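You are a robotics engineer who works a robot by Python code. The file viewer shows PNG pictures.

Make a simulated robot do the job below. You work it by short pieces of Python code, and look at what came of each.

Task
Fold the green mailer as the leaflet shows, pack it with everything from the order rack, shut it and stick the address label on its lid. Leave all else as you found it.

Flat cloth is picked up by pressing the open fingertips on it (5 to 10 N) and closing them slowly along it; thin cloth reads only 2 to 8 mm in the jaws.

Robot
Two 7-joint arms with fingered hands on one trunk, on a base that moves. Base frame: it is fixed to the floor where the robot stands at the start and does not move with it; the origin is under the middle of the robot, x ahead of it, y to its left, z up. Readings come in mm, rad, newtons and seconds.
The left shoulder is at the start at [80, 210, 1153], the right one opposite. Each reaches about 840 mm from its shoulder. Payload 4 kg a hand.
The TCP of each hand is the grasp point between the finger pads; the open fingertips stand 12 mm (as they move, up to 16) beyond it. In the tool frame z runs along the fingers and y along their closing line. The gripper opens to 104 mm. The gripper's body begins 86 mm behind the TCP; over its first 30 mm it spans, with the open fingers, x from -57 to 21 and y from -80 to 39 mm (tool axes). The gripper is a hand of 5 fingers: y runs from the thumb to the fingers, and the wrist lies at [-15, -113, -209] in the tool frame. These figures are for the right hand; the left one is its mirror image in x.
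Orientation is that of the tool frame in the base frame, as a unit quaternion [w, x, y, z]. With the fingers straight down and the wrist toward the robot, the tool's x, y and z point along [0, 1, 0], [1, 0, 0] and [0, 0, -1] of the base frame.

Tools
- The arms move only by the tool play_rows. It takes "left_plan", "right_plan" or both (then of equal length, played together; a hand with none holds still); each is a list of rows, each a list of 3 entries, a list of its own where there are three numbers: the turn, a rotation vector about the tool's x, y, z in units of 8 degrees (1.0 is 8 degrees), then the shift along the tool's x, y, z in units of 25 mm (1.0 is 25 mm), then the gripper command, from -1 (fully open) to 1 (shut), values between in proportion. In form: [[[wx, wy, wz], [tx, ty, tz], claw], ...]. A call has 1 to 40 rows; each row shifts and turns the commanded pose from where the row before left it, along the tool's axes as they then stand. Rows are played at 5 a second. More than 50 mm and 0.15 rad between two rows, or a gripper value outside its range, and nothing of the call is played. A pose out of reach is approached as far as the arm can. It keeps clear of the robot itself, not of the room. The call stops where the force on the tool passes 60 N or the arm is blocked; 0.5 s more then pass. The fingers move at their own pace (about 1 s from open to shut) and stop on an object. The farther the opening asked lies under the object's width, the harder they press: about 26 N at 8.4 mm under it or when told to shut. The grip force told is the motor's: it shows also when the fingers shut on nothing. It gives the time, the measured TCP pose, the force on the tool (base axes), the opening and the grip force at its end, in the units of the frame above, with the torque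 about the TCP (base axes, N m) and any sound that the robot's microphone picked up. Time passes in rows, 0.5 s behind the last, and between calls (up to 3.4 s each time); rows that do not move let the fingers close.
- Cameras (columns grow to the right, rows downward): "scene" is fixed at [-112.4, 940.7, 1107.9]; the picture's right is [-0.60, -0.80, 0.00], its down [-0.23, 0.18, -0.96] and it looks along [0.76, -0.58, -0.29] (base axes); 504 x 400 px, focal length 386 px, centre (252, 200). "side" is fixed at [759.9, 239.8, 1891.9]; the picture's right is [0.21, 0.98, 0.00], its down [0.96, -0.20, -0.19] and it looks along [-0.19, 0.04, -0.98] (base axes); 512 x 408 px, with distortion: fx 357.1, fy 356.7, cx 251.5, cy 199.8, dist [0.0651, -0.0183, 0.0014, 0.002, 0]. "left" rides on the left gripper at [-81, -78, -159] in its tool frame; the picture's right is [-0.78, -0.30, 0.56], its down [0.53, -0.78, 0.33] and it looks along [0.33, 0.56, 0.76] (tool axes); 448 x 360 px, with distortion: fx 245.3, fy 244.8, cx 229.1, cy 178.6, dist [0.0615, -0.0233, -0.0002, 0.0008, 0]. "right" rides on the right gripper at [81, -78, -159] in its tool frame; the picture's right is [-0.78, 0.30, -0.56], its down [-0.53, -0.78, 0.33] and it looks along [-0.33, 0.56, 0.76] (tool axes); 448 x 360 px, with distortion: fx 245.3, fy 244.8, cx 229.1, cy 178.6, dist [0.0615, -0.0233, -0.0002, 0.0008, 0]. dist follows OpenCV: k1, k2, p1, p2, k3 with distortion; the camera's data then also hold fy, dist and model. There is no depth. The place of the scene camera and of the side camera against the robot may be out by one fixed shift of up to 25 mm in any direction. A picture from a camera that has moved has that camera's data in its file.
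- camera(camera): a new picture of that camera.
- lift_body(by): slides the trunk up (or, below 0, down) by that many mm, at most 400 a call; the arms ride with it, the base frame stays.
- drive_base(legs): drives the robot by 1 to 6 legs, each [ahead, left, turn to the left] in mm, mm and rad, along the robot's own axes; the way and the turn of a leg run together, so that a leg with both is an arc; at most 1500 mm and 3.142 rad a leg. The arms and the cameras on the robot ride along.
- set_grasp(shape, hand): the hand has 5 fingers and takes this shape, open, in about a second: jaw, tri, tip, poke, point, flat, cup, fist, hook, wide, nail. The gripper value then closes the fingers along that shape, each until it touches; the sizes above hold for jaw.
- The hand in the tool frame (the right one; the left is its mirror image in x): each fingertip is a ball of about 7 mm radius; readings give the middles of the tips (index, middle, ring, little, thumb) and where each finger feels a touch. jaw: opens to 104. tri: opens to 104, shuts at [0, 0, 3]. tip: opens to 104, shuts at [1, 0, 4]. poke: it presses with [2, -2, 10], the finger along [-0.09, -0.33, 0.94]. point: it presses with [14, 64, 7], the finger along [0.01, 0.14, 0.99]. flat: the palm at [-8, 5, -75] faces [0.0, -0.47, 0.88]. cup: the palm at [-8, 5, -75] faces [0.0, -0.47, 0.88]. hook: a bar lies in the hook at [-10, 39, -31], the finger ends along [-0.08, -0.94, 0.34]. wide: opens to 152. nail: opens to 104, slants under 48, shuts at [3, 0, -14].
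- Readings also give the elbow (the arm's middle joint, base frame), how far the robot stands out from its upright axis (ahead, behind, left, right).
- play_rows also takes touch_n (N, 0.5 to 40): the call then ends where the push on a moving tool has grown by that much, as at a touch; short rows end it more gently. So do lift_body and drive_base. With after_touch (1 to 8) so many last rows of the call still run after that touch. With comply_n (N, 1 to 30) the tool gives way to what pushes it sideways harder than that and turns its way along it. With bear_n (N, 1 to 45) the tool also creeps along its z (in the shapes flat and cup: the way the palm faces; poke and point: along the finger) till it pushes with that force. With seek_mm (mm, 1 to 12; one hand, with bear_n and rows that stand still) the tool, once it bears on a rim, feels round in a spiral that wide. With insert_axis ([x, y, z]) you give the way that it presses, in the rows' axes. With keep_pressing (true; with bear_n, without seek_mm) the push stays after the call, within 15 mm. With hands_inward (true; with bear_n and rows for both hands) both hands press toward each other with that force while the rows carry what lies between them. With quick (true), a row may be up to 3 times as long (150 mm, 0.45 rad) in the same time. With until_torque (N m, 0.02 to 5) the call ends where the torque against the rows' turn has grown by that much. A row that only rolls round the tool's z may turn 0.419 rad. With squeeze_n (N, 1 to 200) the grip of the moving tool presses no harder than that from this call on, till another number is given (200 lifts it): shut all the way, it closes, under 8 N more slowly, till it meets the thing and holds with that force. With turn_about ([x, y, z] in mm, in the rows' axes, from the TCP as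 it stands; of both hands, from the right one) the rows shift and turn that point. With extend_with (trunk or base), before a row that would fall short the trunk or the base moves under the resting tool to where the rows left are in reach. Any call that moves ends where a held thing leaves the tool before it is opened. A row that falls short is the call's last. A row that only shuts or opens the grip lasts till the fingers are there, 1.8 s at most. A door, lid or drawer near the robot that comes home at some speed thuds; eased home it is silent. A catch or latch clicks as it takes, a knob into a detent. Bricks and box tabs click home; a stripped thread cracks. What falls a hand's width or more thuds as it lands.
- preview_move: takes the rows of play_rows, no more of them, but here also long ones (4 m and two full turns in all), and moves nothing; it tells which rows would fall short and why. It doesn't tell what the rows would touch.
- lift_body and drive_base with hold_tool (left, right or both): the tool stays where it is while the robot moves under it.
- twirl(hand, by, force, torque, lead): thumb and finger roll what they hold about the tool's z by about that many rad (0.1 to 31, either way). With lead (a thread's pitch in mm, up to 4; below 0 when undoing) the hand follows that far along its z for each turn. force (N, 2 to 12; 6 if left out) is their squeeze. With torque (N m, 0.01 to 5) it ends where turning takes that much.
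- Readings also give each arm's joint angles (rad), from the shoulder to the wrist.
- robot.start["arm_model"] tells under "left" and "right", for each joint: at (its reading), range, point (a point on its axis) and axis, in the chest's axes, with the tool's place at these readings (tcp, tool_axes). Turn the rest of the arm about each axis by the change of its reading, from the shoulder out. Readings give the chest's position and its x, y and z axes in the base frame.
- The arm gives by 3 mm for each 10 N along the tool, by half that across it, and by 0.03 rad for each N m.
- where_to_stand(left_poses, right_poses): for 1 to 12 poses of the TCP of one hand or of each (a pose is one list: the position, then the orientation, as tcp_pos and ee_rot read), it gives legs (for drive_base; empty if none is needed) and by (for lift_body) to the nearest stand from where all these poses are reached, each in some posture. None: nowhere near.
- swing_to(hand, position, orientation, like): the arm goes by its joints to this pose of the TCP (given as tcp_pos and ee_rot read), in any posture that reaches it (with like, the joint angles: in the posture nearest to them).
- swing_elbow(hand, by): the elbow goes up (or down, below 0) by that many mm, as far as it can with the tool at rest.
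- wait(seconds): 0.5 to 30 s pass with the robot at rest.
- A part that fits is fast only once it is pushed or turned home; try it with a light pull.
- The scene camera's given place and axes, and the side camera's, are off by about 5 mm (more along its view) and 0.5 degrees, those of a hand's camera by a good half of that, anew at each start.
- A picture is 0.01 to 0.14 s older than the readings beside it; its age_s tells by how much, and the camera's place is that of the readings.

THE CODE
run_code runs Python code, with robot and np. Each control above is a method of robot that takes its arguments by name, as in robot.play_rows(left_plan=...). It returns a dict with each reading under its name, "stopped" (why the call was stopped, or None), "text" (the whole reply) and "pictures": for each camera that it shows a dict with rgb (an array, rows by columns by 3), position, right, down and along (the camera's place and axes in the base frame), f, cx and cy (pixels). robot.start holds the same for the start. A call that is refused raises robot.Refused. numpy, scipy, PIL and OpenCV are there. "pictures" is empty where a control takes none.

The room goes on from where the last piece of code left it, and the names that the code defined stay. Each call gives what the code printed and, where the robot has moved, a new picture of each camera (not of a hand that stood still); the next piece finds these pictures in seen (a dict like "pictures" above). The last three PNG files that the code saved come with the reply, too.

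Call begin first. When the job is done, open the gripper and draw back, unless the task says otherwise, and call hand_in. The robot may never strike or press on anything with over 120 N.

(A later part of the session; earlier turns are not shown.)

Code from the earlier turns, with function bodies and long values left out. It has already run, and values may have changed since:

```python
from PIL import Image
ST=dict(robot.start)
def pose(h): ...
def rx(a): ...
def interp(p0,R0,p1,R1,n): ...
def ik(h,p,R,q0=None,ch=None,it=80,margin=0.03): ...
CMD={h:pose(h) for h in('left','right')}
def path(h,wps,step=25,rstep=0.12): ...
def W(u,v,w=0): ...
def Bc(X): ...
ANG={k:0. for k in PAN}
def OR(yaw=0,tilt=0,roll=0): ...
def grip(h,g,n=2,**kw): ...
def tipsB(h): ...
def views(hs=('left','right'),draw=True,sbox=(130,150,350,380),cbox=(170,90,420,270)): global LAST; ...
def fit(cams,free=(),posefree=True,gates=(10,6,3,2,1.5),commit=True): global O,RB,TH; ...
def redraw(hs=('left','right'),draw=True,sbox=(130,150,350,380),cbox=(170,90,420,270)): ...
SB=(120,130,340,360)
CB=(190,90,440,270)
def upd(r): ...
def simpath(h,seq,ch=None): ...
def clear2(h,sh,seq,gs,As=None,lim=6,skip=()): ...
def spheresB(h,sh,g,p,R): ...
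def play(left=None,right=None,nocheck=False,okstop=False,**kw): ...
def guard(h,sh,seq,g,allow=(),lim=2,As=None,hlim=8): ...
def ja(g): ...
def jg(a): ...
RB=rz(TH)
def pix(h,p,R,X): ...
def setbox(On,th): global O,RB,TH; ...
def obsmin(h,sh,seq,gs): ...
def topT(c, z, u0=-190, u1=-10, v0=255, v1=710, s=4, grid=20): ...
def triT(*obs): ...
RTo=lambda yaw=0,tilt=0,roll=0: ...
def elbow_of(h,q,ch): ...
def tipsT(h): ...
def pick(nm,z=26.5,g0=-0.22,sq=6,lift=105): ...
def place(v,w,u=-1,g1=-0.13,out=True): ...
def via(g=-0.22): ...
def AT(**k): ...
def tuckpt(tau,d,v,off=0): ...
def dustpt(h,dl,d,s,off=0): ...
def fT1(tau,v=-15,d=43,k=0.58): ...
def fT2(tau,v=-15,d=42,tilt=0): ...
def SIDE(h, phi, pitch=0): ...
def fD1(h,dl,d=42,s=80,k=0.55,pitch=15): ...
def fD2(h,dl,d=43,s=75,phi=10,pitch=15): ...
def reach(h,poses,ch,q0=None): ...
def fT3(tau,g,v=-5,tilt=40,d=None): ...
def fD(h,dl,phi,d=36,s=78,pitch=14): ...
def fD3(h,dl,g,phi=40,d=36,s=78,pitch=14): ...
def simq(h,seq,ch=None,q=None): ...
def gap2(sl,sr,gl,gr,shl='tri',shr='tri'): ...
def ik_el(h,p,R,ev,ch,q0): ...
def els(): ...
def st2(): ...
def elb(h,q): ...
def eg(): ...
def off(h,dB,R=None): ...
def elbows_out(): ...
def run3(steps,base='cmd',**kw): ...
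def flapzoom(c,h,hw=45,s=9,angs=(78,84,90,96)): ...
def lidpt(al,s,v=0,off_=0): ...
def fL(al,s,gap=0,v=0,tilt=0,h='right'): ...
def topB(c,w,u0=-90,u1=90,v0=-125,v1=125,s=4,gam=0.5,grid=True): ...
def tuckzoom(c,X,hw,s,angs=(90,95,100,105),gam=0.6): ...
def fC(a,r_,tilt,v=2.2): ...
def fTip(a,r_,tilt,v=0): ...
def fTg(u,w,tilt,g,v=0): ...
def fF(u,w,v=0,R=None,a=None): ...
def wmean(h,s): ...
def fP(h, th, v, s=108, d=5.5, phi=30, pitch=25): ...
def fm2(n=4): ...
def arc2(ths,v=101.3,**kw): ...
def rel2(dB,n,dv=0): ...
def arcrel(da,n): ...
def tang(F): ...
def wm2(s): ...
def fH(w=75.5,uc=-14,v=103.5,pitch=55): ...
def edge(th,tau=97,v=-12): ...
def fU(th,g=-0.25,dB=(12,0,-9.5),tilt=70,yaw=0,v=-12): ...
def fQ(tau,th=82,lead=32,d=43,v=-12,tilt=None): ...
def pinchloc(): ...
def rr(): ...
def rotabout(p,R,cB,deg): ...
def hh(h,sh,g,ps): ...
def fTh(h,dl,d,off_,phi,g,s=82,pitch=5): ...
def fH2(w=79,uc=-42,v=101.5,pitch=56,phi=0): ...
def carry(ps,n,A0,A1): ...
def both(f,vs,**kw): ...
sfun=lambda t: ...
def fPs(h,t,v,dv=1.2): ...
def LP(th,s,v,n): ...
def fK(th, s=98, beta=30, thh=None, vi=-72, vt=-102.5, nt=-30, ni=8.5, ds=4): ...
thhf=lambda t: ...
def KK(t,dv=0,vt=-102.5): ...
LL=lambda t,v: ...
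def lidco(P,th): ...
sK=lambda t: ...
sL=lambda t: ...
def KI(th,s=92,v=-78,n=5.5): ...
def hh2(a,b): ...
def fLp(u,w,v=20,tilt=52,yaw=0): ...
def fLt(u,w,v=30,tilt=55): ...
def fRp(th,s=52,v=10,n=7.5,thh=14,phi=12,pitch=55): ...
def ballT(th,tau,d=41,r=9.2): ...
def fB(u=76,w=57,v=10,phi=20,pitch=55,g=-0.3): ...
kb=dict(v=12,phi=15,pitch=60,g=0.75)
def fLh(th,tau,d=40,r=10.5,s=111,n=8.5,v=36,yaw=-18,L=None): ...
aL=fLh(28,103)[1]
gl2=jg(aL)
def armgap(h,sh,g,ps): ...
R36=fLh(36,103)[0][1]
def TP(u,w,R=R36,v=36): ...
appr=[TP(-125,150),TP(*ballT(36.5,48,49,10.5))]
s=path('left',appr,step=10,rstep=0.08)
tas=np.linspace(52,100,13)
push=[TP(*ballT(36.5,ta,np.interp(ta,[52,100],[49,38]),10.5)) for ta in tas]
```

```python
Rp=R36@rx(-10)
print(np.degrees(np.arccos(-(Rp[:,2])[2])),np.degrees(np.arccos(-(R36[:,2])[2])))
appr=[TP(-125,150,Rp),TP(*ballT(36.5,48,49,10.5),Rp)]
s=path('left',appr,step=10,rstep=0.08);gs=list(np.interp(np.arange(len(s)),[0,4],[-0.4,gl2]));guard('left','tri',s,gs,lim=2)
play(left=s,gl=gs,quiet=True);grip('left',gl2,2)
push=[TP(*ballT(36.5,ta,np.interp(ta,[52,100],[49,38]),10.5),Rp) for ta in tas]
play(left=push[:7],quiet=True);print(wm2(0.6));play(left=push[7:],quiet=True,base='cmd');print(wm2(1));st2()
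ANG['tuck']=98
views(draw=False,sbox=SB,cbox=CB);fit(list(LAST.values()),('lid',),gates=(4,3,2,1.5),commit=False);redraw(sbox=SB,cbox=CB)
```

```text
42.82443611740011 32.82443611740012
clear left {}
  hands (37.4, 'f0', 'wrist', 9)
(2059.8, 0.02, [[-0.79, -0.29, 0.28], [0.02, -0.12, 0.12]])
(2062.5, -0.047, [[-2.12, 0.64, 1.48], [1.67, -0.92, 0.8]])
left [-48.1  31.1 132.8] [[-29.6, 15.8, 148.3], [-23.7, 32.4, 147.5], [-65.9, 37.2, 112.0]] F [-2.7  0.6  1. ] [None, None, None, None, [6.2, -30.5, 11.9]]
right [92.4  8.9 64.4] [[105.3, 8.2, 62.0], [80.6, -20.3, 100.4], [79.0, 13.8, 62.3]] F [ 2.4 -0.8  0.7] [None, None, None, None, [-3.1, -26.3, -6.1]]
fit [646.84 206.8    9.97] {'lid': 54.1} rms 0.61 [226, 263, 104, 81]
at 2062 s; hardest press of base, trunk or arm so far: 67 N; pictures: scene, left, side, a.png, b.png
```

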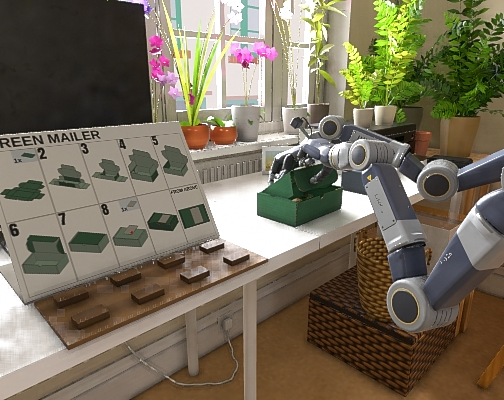

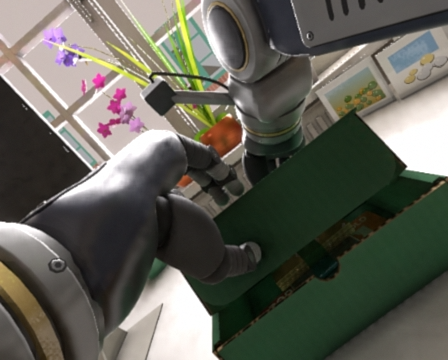

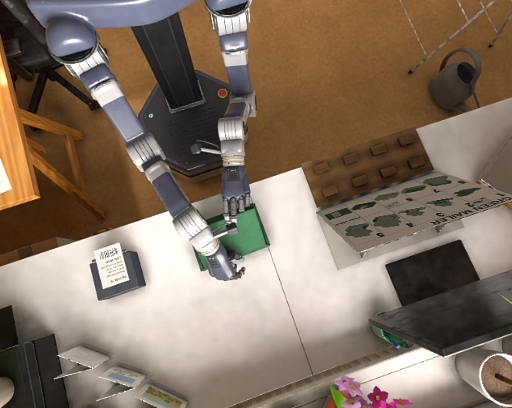

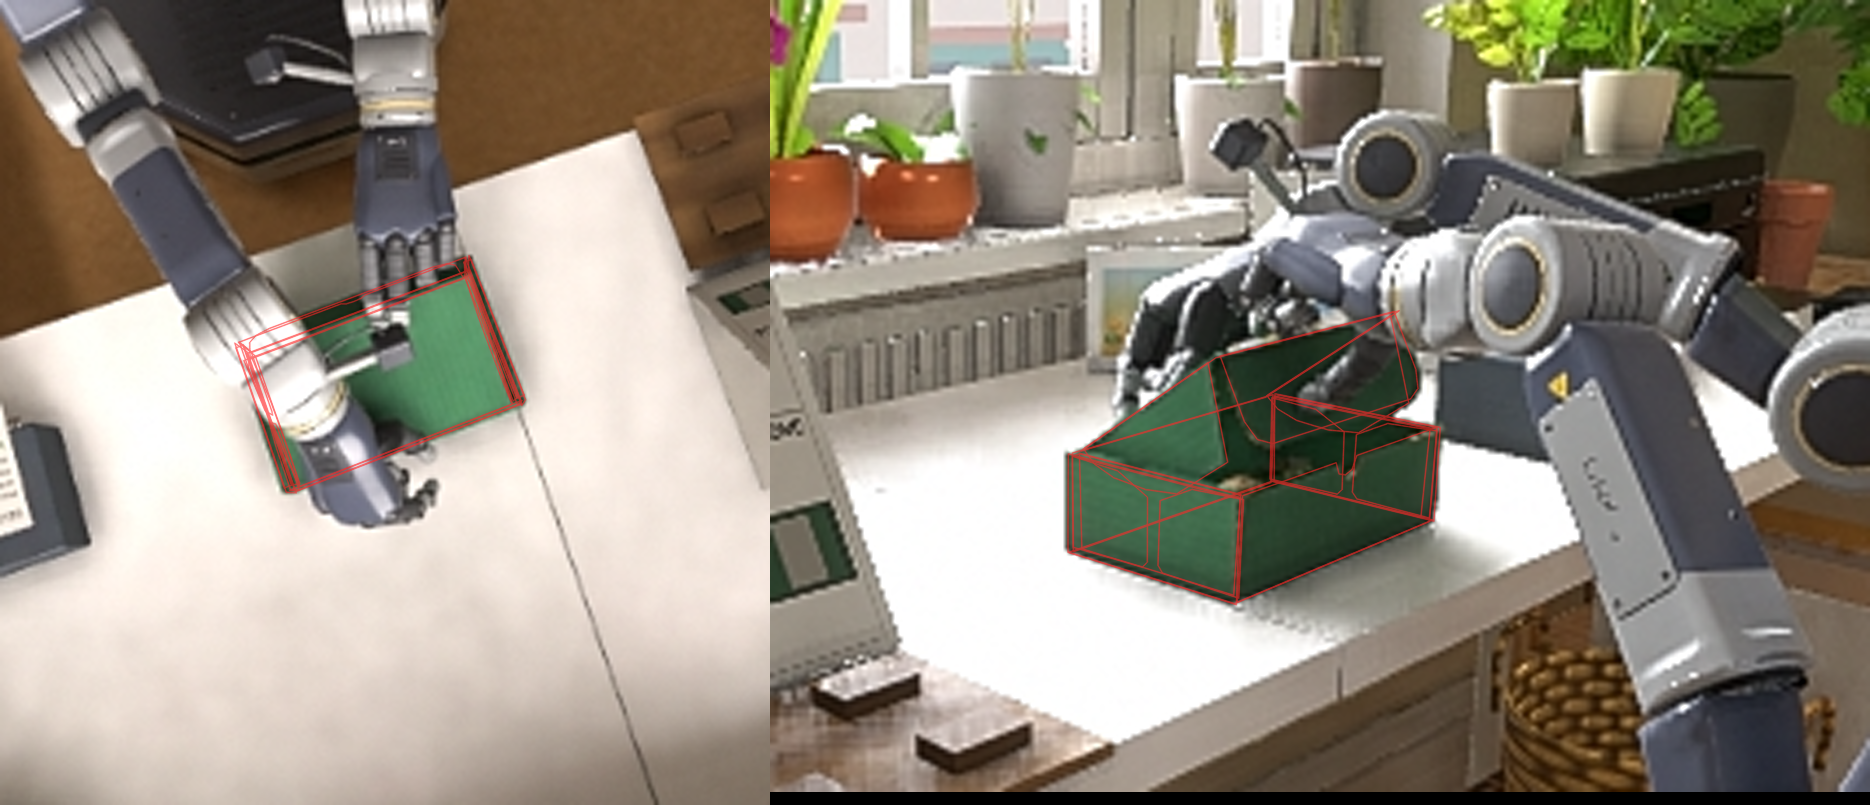

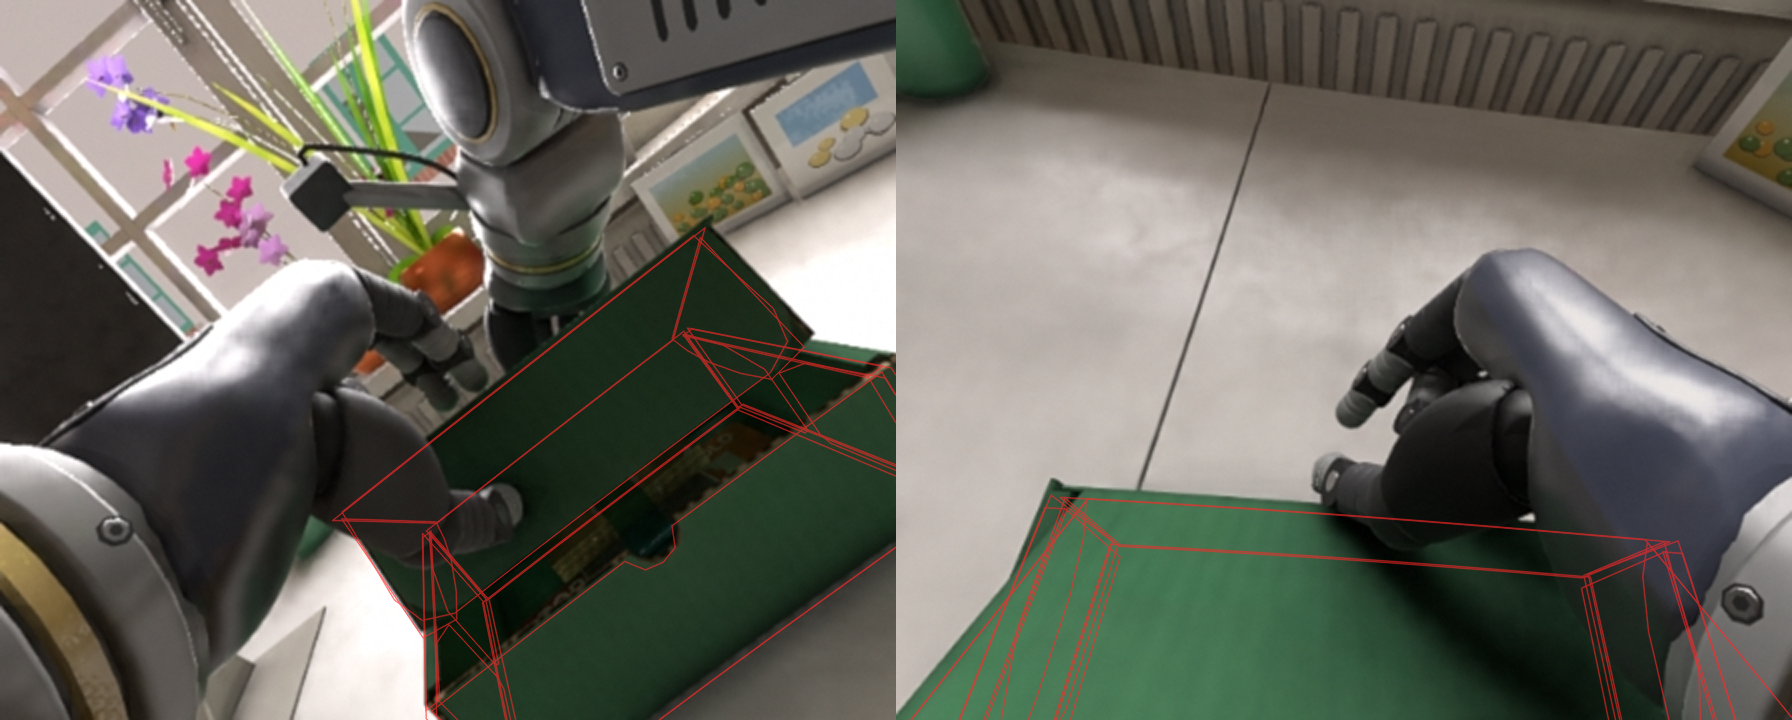

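```python
def LH(th,tau,n=7,d=39): 
    (p,R),a=fLh(th,tau,d=d,n=n,L=aL);return (p+RB@[4,0,0],R)
s=interp(*CMD['left'],*LH(35,97),4)+[LH(t,np.interp(t,[29,35],[100,97])) for t in np.linspace(34,29,6)]
play(left=s,quiet=True,base='cmd');print(wm2(1));st2();print(ballT(29,100,39,10.5))
ANG.update(lid=62,tuck=100)
views(draw=False,sbox=SB,cbox=CB);fit(list(LAST.values()),('lid',),gates=(4,3,2,1.5),commit=False);redraw(sbox=SB,cbox=CB)
def zs(angs=(95,100,105)):
    X=W(-55,90,85);a=tuckzoom(LAST['scene'],X,28,12,angs=());b=tuckzoom(LAST['scene'],X,28,12,angs=angs)
    c=tuckzoom(LAST['left'],W(-62,-20,68),84,4,angs=(),gam=0.45)
    Image.fromarray(np.hstack([a,b,c])).save('c.png')
zs()
```

```text
(2065.9, -0.084, [[-2.52, 0.0, 1.31], [3.42, -0.02, 0.91]])
left [-46.6  31.1 114.1] [[-26.6, 15.3, 127.1], [-20.7, 31.9, 126.0], [-66.5, 37.8, 95.6]] F [-2.2  0.6  1.2] [None, None, None, None, [4.5, -27.0, 10.1]]
right [92.8  8.8 64.4] [[105.7, 8.1, 62.0], [81.0, -20.4, 100.4], [79.4, 13.8, 62.3]] F [ 3.  -0.6  1.2] [None, None, None, None, [-3.3, -26.0, -5.9]]
(np.float64(-68.17642558146458), np.float64(94.59887256495793))
fit [647.98 207.67   9.19] {'lid': 61.8} rms 0.54 [211, 223, 277, 320]
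at 2066 s; hardest press of base, trunk or arm so far: 67 N; pictures: scene, left, side, a.png, b.png
```

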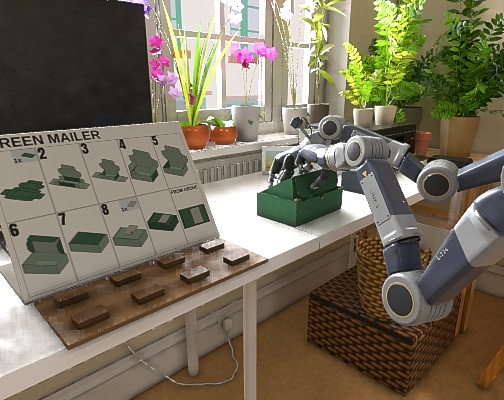

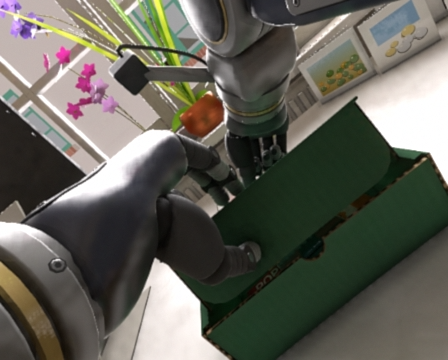

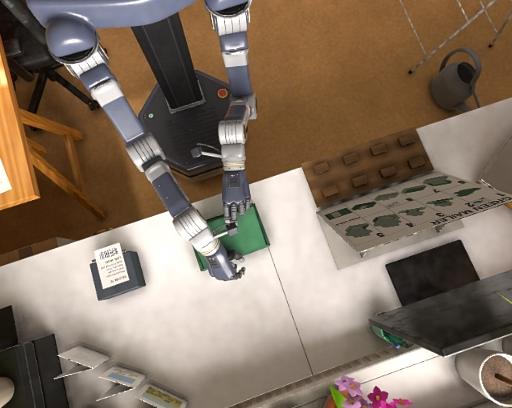

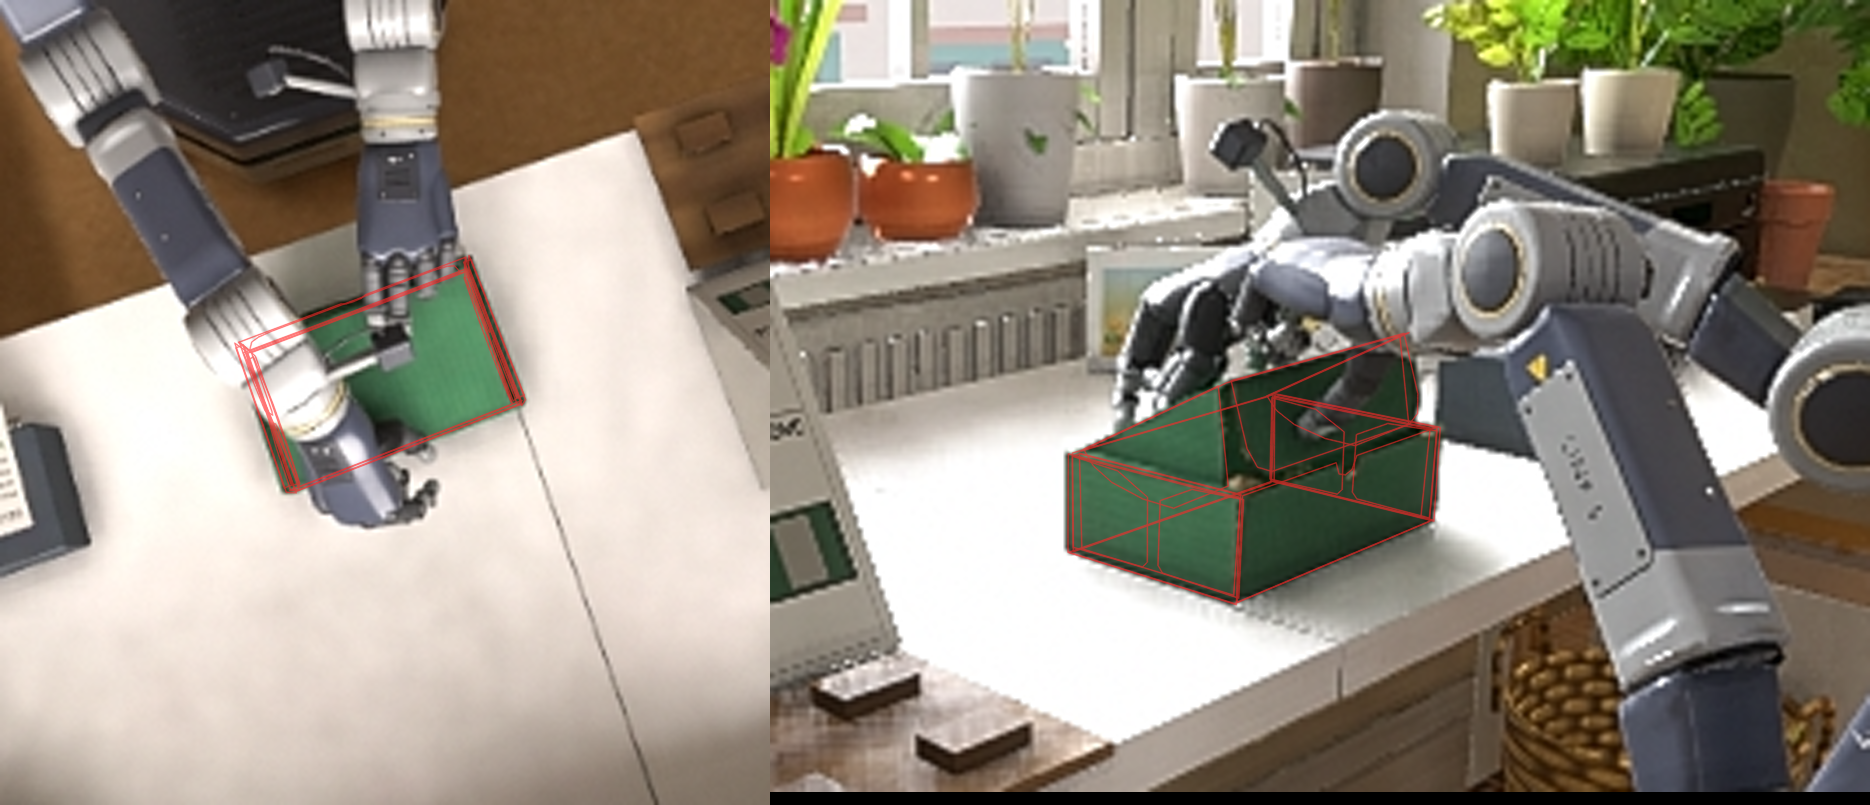

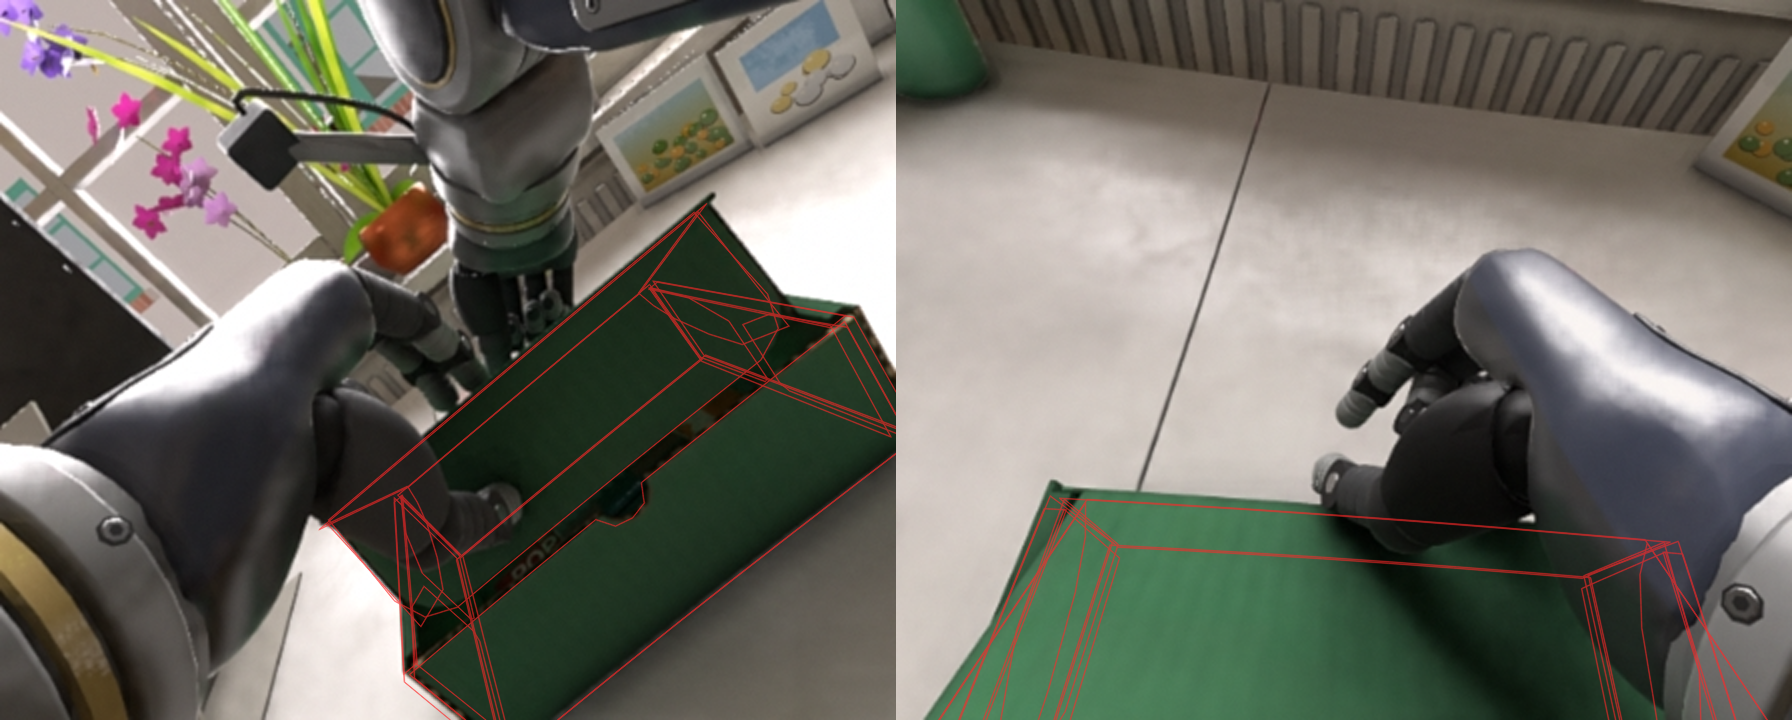

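```python
def zs(angs=(95,100,105)):
    X=W(-55,90,85);a=tuckzoom(LAST['scene'],X,28,12,angs=());b=tuckzoom(LAST['scene'],X,28,12,angs=angs)
    Image.fromarray(np.hstack([a,b])).save('a.png')
    c=tuckzoom(LAST['left'],W(-62,-20,68),110,4,angs=(),gam=0.45);d=tuckzoom(LAST['left'],W(-62,-20,68),110,4,angs=angs,gam=0.45)
    Image.fromarray(np.hstack([c,d])).save('b.png')
zs()
```

```text
at 2066 s; hardest press of base, trunk or arm so far: 67 N; pictures: a.png, b.png
```

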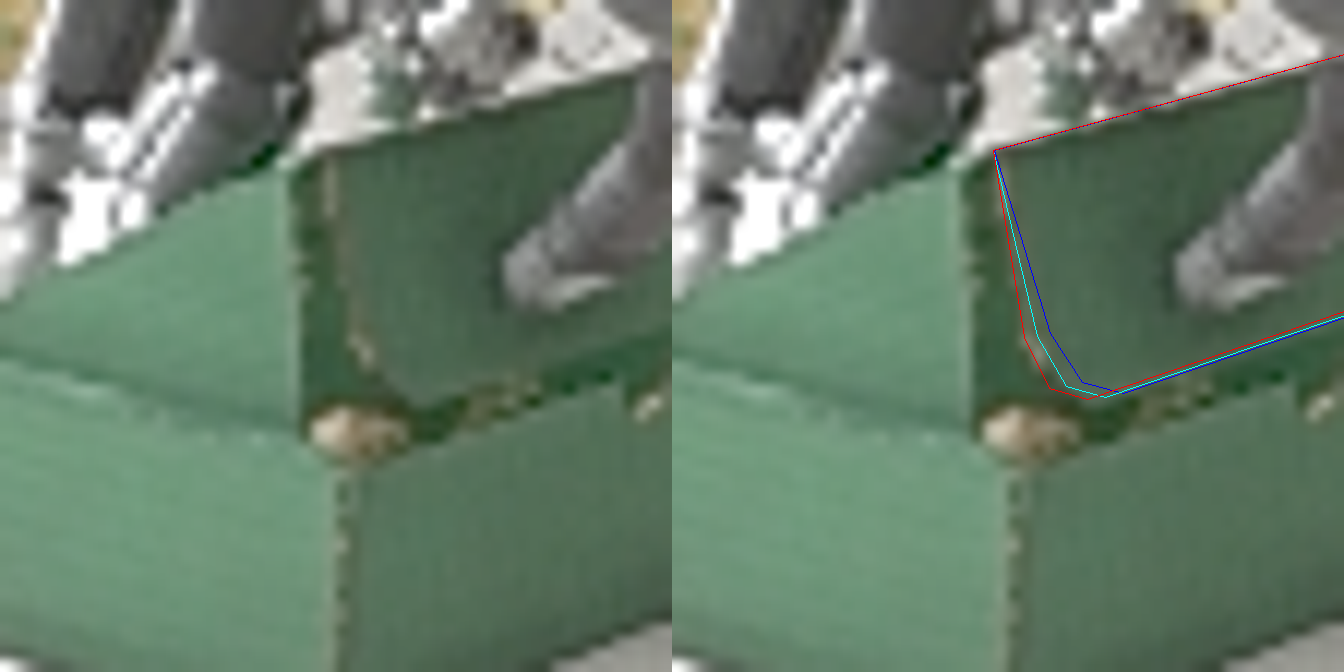

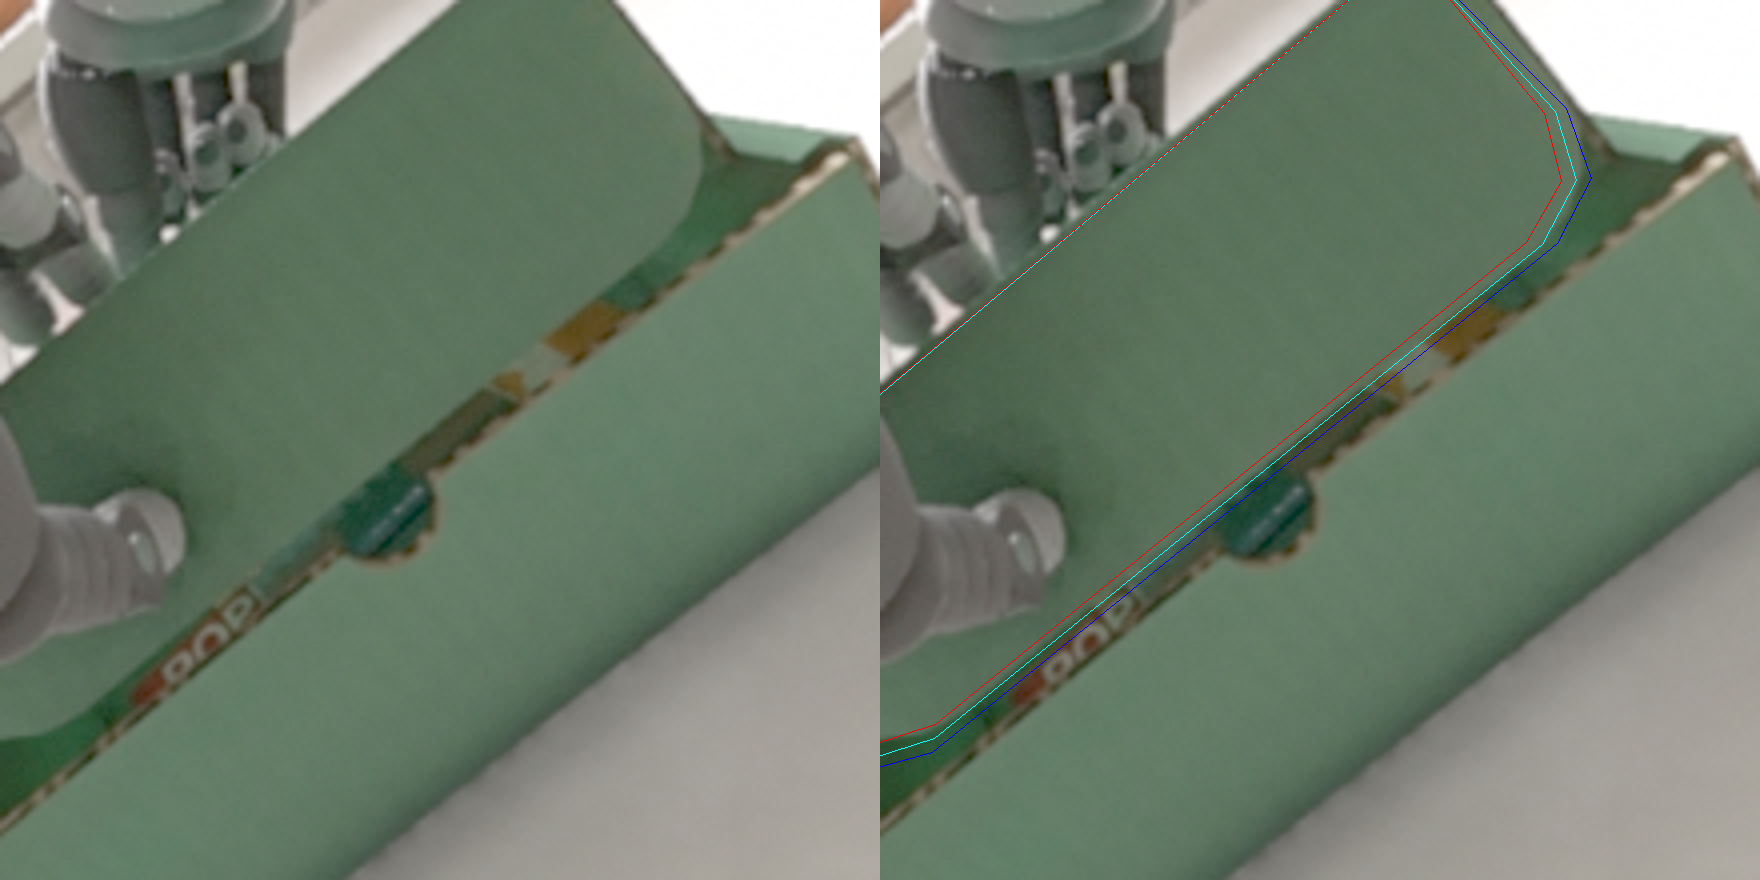

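```python
for t in (28,27,26,25,24,23):
    play(left=[LH(t,100.5,n=5.5)]*2,quiet=True,base='cmd');r=wm2(0.6);print(t,r[2],tipsB('left')[4].round(1),[x is not None for x in (ST.get('left_touch') or [])])
    if r[2][0][2]>3.4: break
ANG.update(lid=91-t-0.5)
views(draw=False,sbox=SB,cbox=CB);fit(list(LAST.values()),('lid',),gates=(4,3,2,1.5),commit=False);zs()
```

```text
28 [[-2.01, -0.24, 0.59], [2.57, -0.79, 1.88]] [-67.4  35.8  91.1] [False, False, False, False, True]
27 [[-2.16, 0.01, 1.67], [2.33, -0.15, 1.84]] [-68.2  36.7  90.5] [False, False, False, False, True]
26 [[-2.04, 0.12, 0.92], [2.85, 0.0, 2.35]] [-70.3  36.4  87. ] [False, False, False, False, True]
25 [[-1.48, 0.26, 1.52], [2.46, 0.12, 2.15]] [-68.2  35.5  86.2] [True, False, False, False, True]
24 [[-2.39, 0.76, 1.22], [2.66, -0.15, 2.33]] [-68.6  35.3  84.2] [False, False, False, False, True]
23 [[-2.29, -0.44, 1.54], [2.83, 0.28, 2.24]] [-69.1  34.1  80. ] [True, False, False, False, True]
fit [644.63 207.71   8.66] {'lid': 67.6} rms 0.52 [211, 260, 202, 160]
at 2074 s; hardest press of base, trunk or arm so far: 67 N; pictures: scene, left, side, a.png, b.png
```

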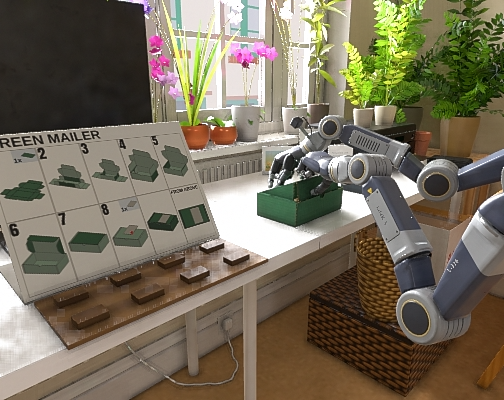

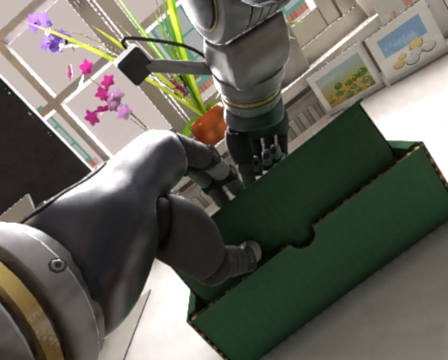

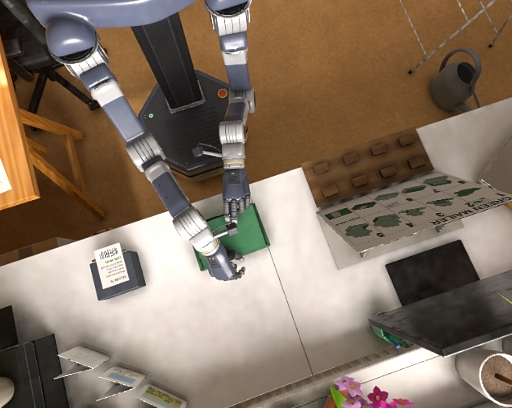

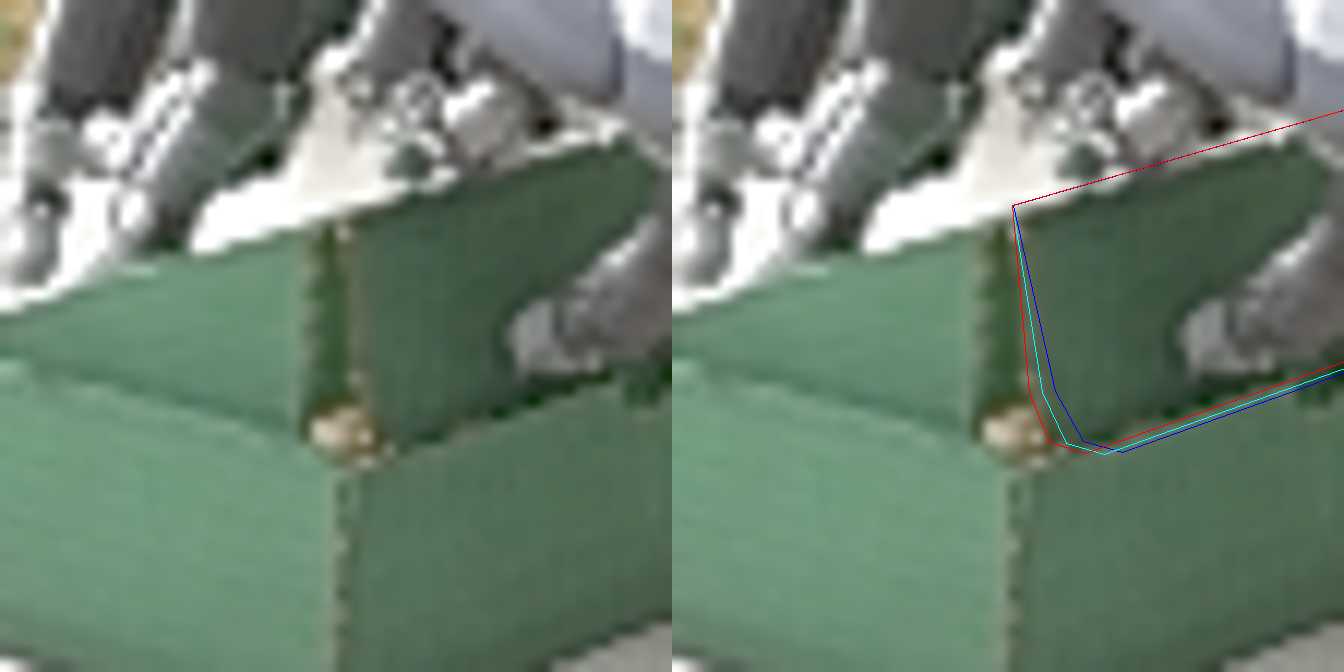

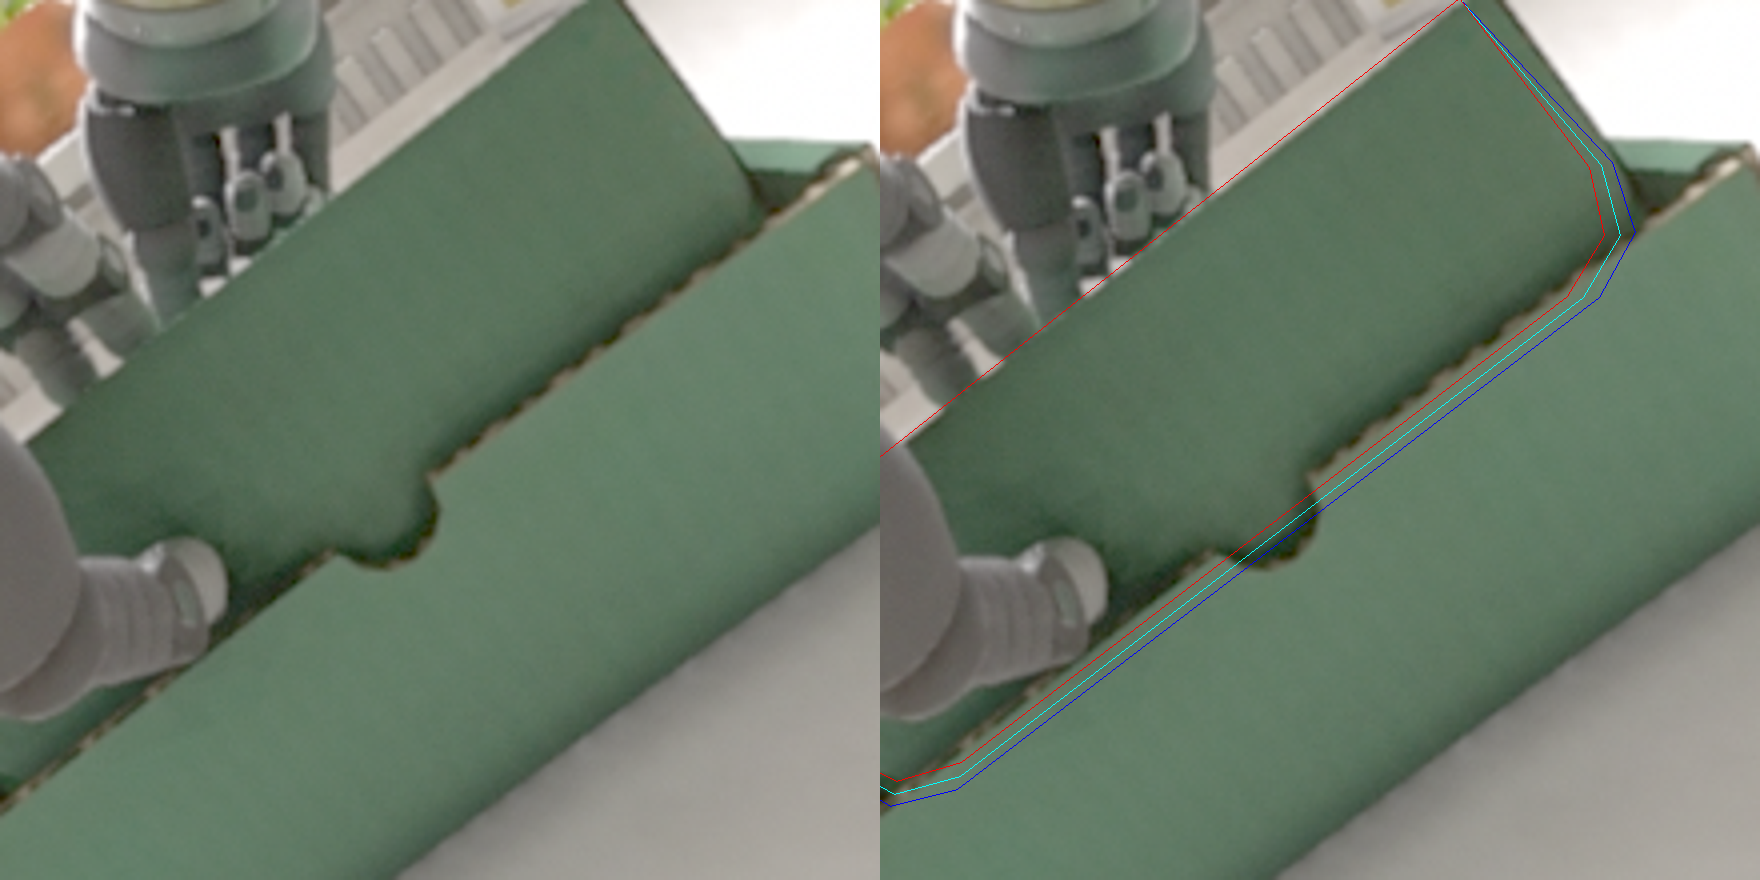

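```python
pc,Rc_=CMD['left']
def dL(du,dw): return (pc+RB@[du,0,dw],Rc_)
play(left=[dL(-4,0),dL(-8,0),dL(-12,0),dL(-15,-1)],quiet=True,base='cmd');print(wm2(0.6));st2()
for dw in (-8,-16,-24,-30,-35):
    play(left=interp(*CMD['left'],*dL(-16,dw),3),quiet=True,base='cmd');r=wm2(0.6);print(dw,r[2],tipsB('left')[[0,1,4]].round(1).tolist(),[x is not None for x in (ST.get('left_touch') or [])])
    if r[2][0][2]>6: break
ANG.update(lid=88,tuck=91)
views(draw=False,sbox=SB,cbox=CB);redraw(sbox=SB,cbox=CB,draw=False)
```

```text
(2075.6, -0.079, [[1.0, -0.04, 1.29], [0.17, -0.36, 0.16]])
left [-64.4  31.  101.3] [[-45.4, 16.2, 116.7], [-40.2, 31.9, 117.3], [-82.1, 36.8, 80.4]] F [-0.4 -0.5  2.1] [[-9.1, 23.1, 7.2], None, None, None, None]
right [92.4  9.1 62.8] [[105.2, 8.4, 60.4], [80.4, -20.1, 98.8], [78.0, 13.5, 59.6]] F [-0.5 -0.4  0.3] None
-8 [[0.23, -0.08, 5.64], [0.1, 0.26, 0.1]] [[-48.2, 15.0, 109.9], [-42.6, 31.6, 110.9], [-84.0, 36.3, 75.5]] [True, False, False, False, True]
-16 [[-1.46, 0.81, 13.66], [-0.1, -0.23, 0.22]] [[-49.9, 15.9, 107.7], [-43.1, 31.8, 109.3], [-83.6, 35.8, 74.7]] [True, False, False, False, True]
at 2079 s; hardest press of base, trunk or arm so far: 67 N; pictures: scene, left, side, a.png, b.png
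```

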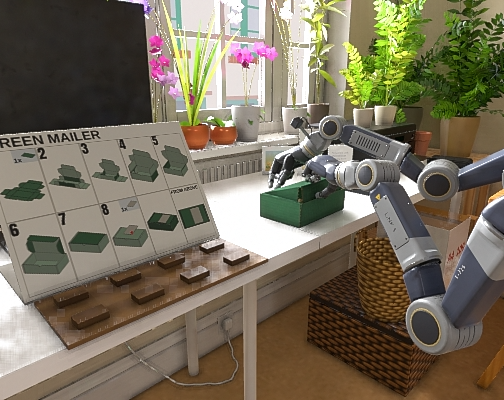

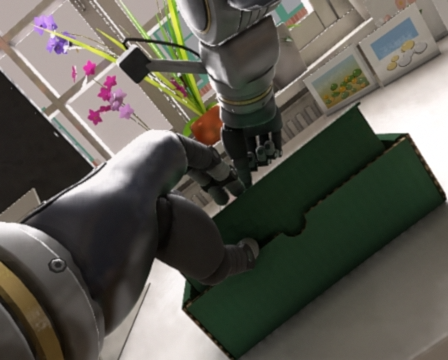

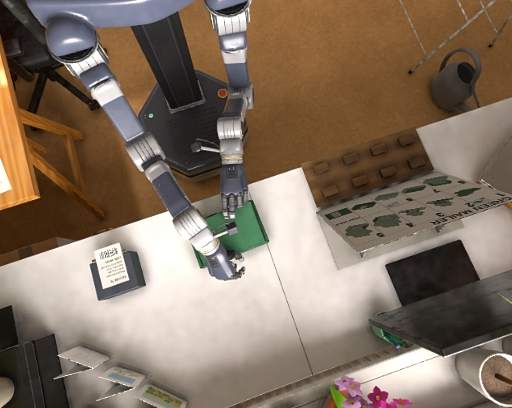

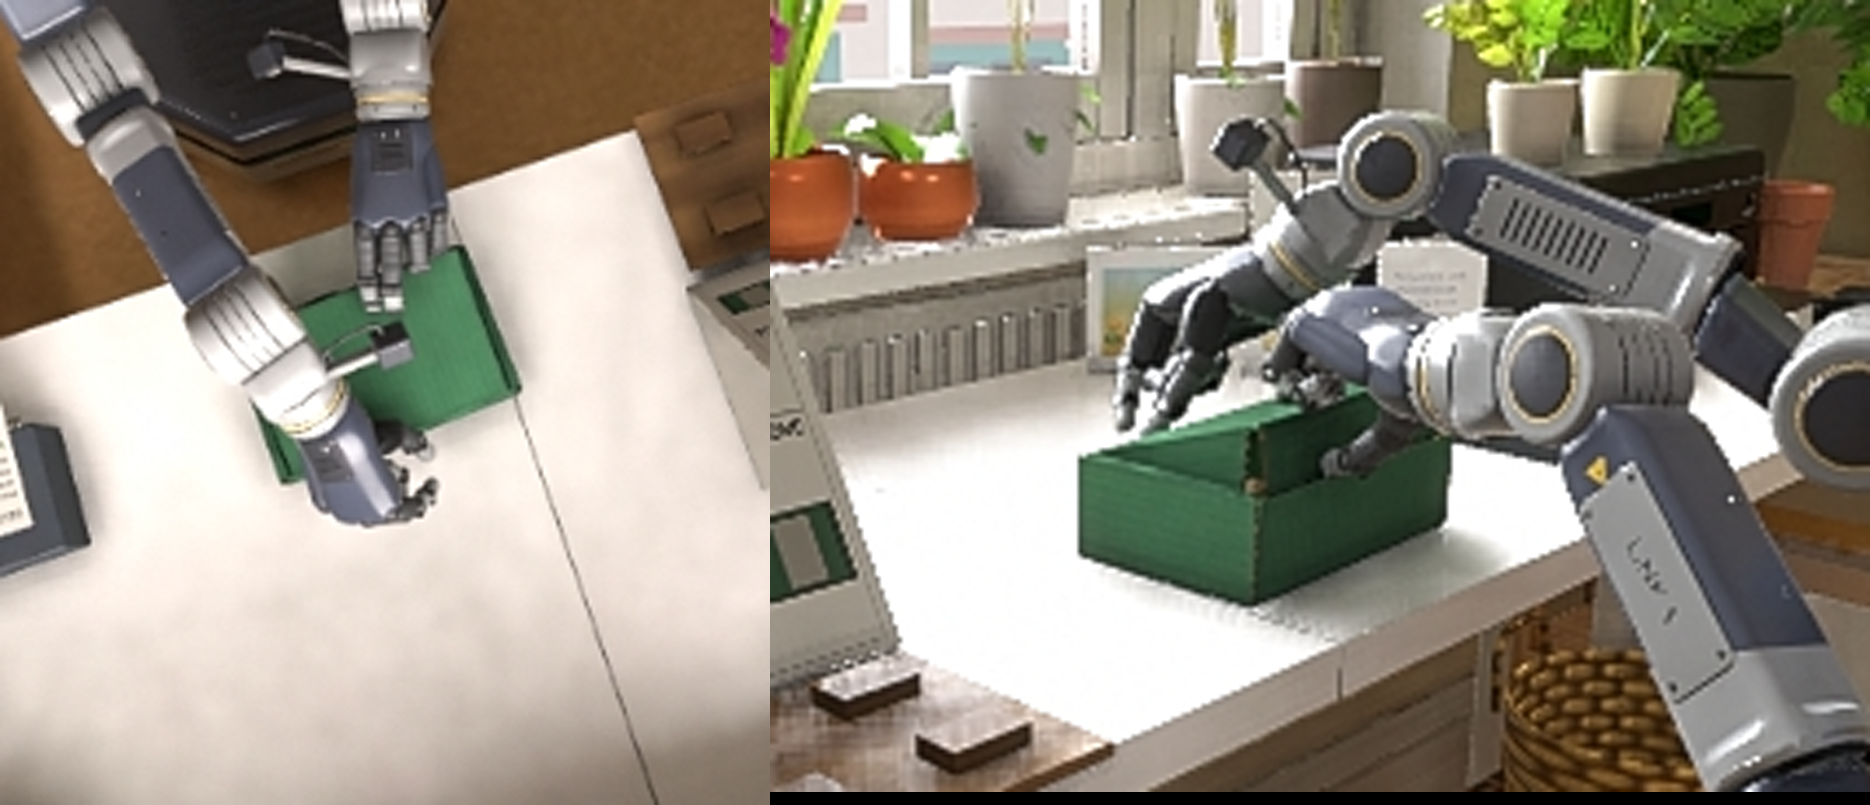

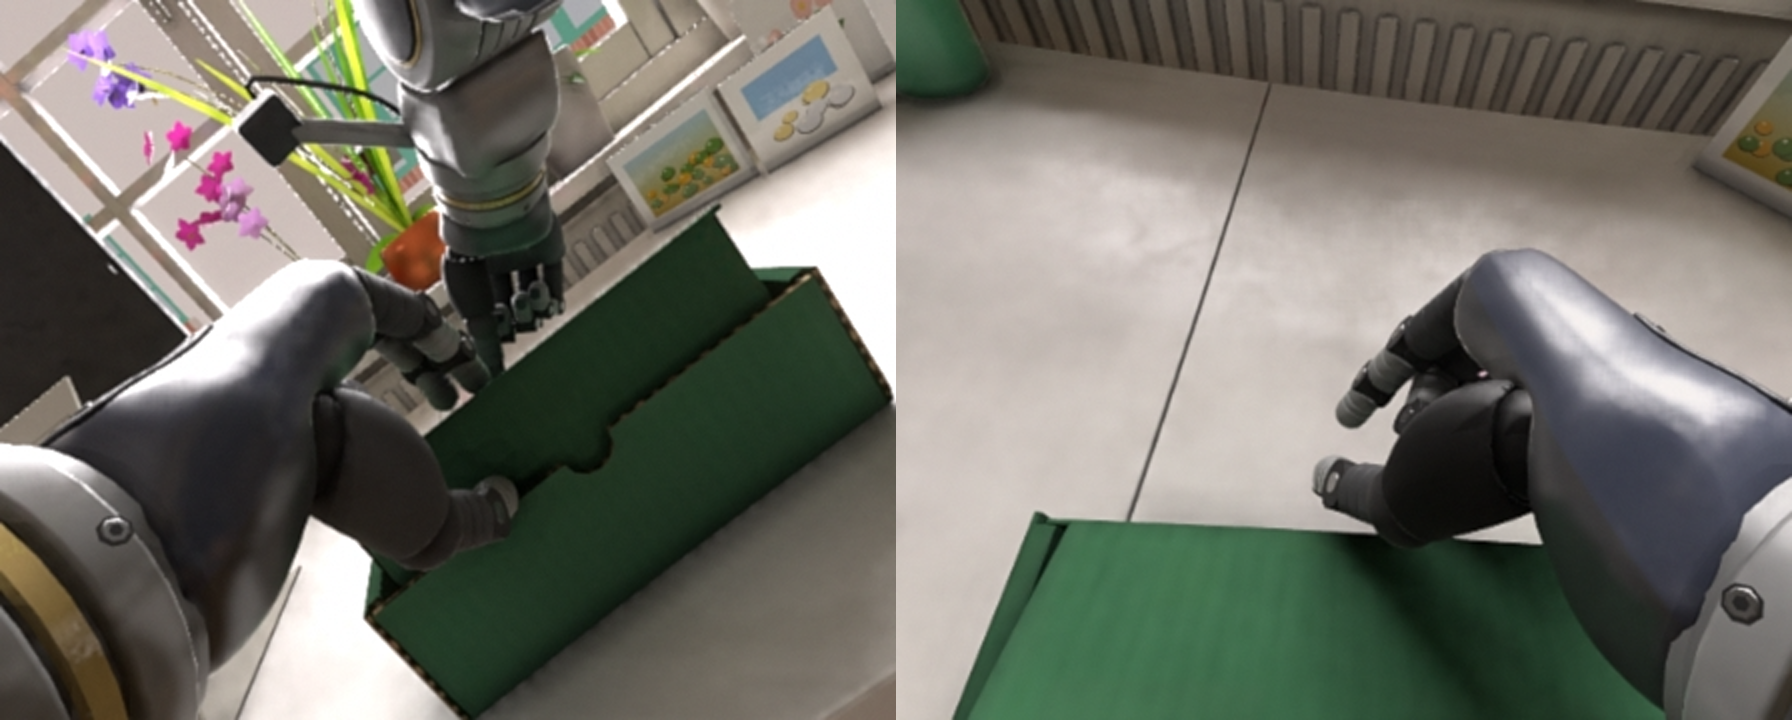

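```python
play(left=interp(*CMD['left'],*dL(-17,-4),4),quiet=True,base='cmd');print(wm2(0.6))
play(left=interp(*CMD['left'],*dL(-22,22),6),quiet=True,base='cmd')
s=path('right',[off('right',[8,0,30]),off('right',[-10,-60,110])],step=12);play(right=s,quiet=True)
upd(robot.wait(seconds=1))
setbox((636,203.5,734.4),9.3);ANG.update(lid=75,tuck=99)
views(draw=False,sbox=SB,cbox=CB);fit(list(LAST.values()),('lid',),gates=(6,4,3,2,1.5));redraw(sbox=SB,cbox=CB)
```

```text
(2080.9, 0.011, [[0.0, 0.07, -0.29], [0.03, -0.12, -0.02]])
fit [638.2  205.37   9.91] {'lid': 75.0} rms 0.44 [272, 244, 81, 359]
at 2086 s; hardest press of base, trunk or arm so far: 67 N; pictures: scene, right, left, side, a.png, b.png
```

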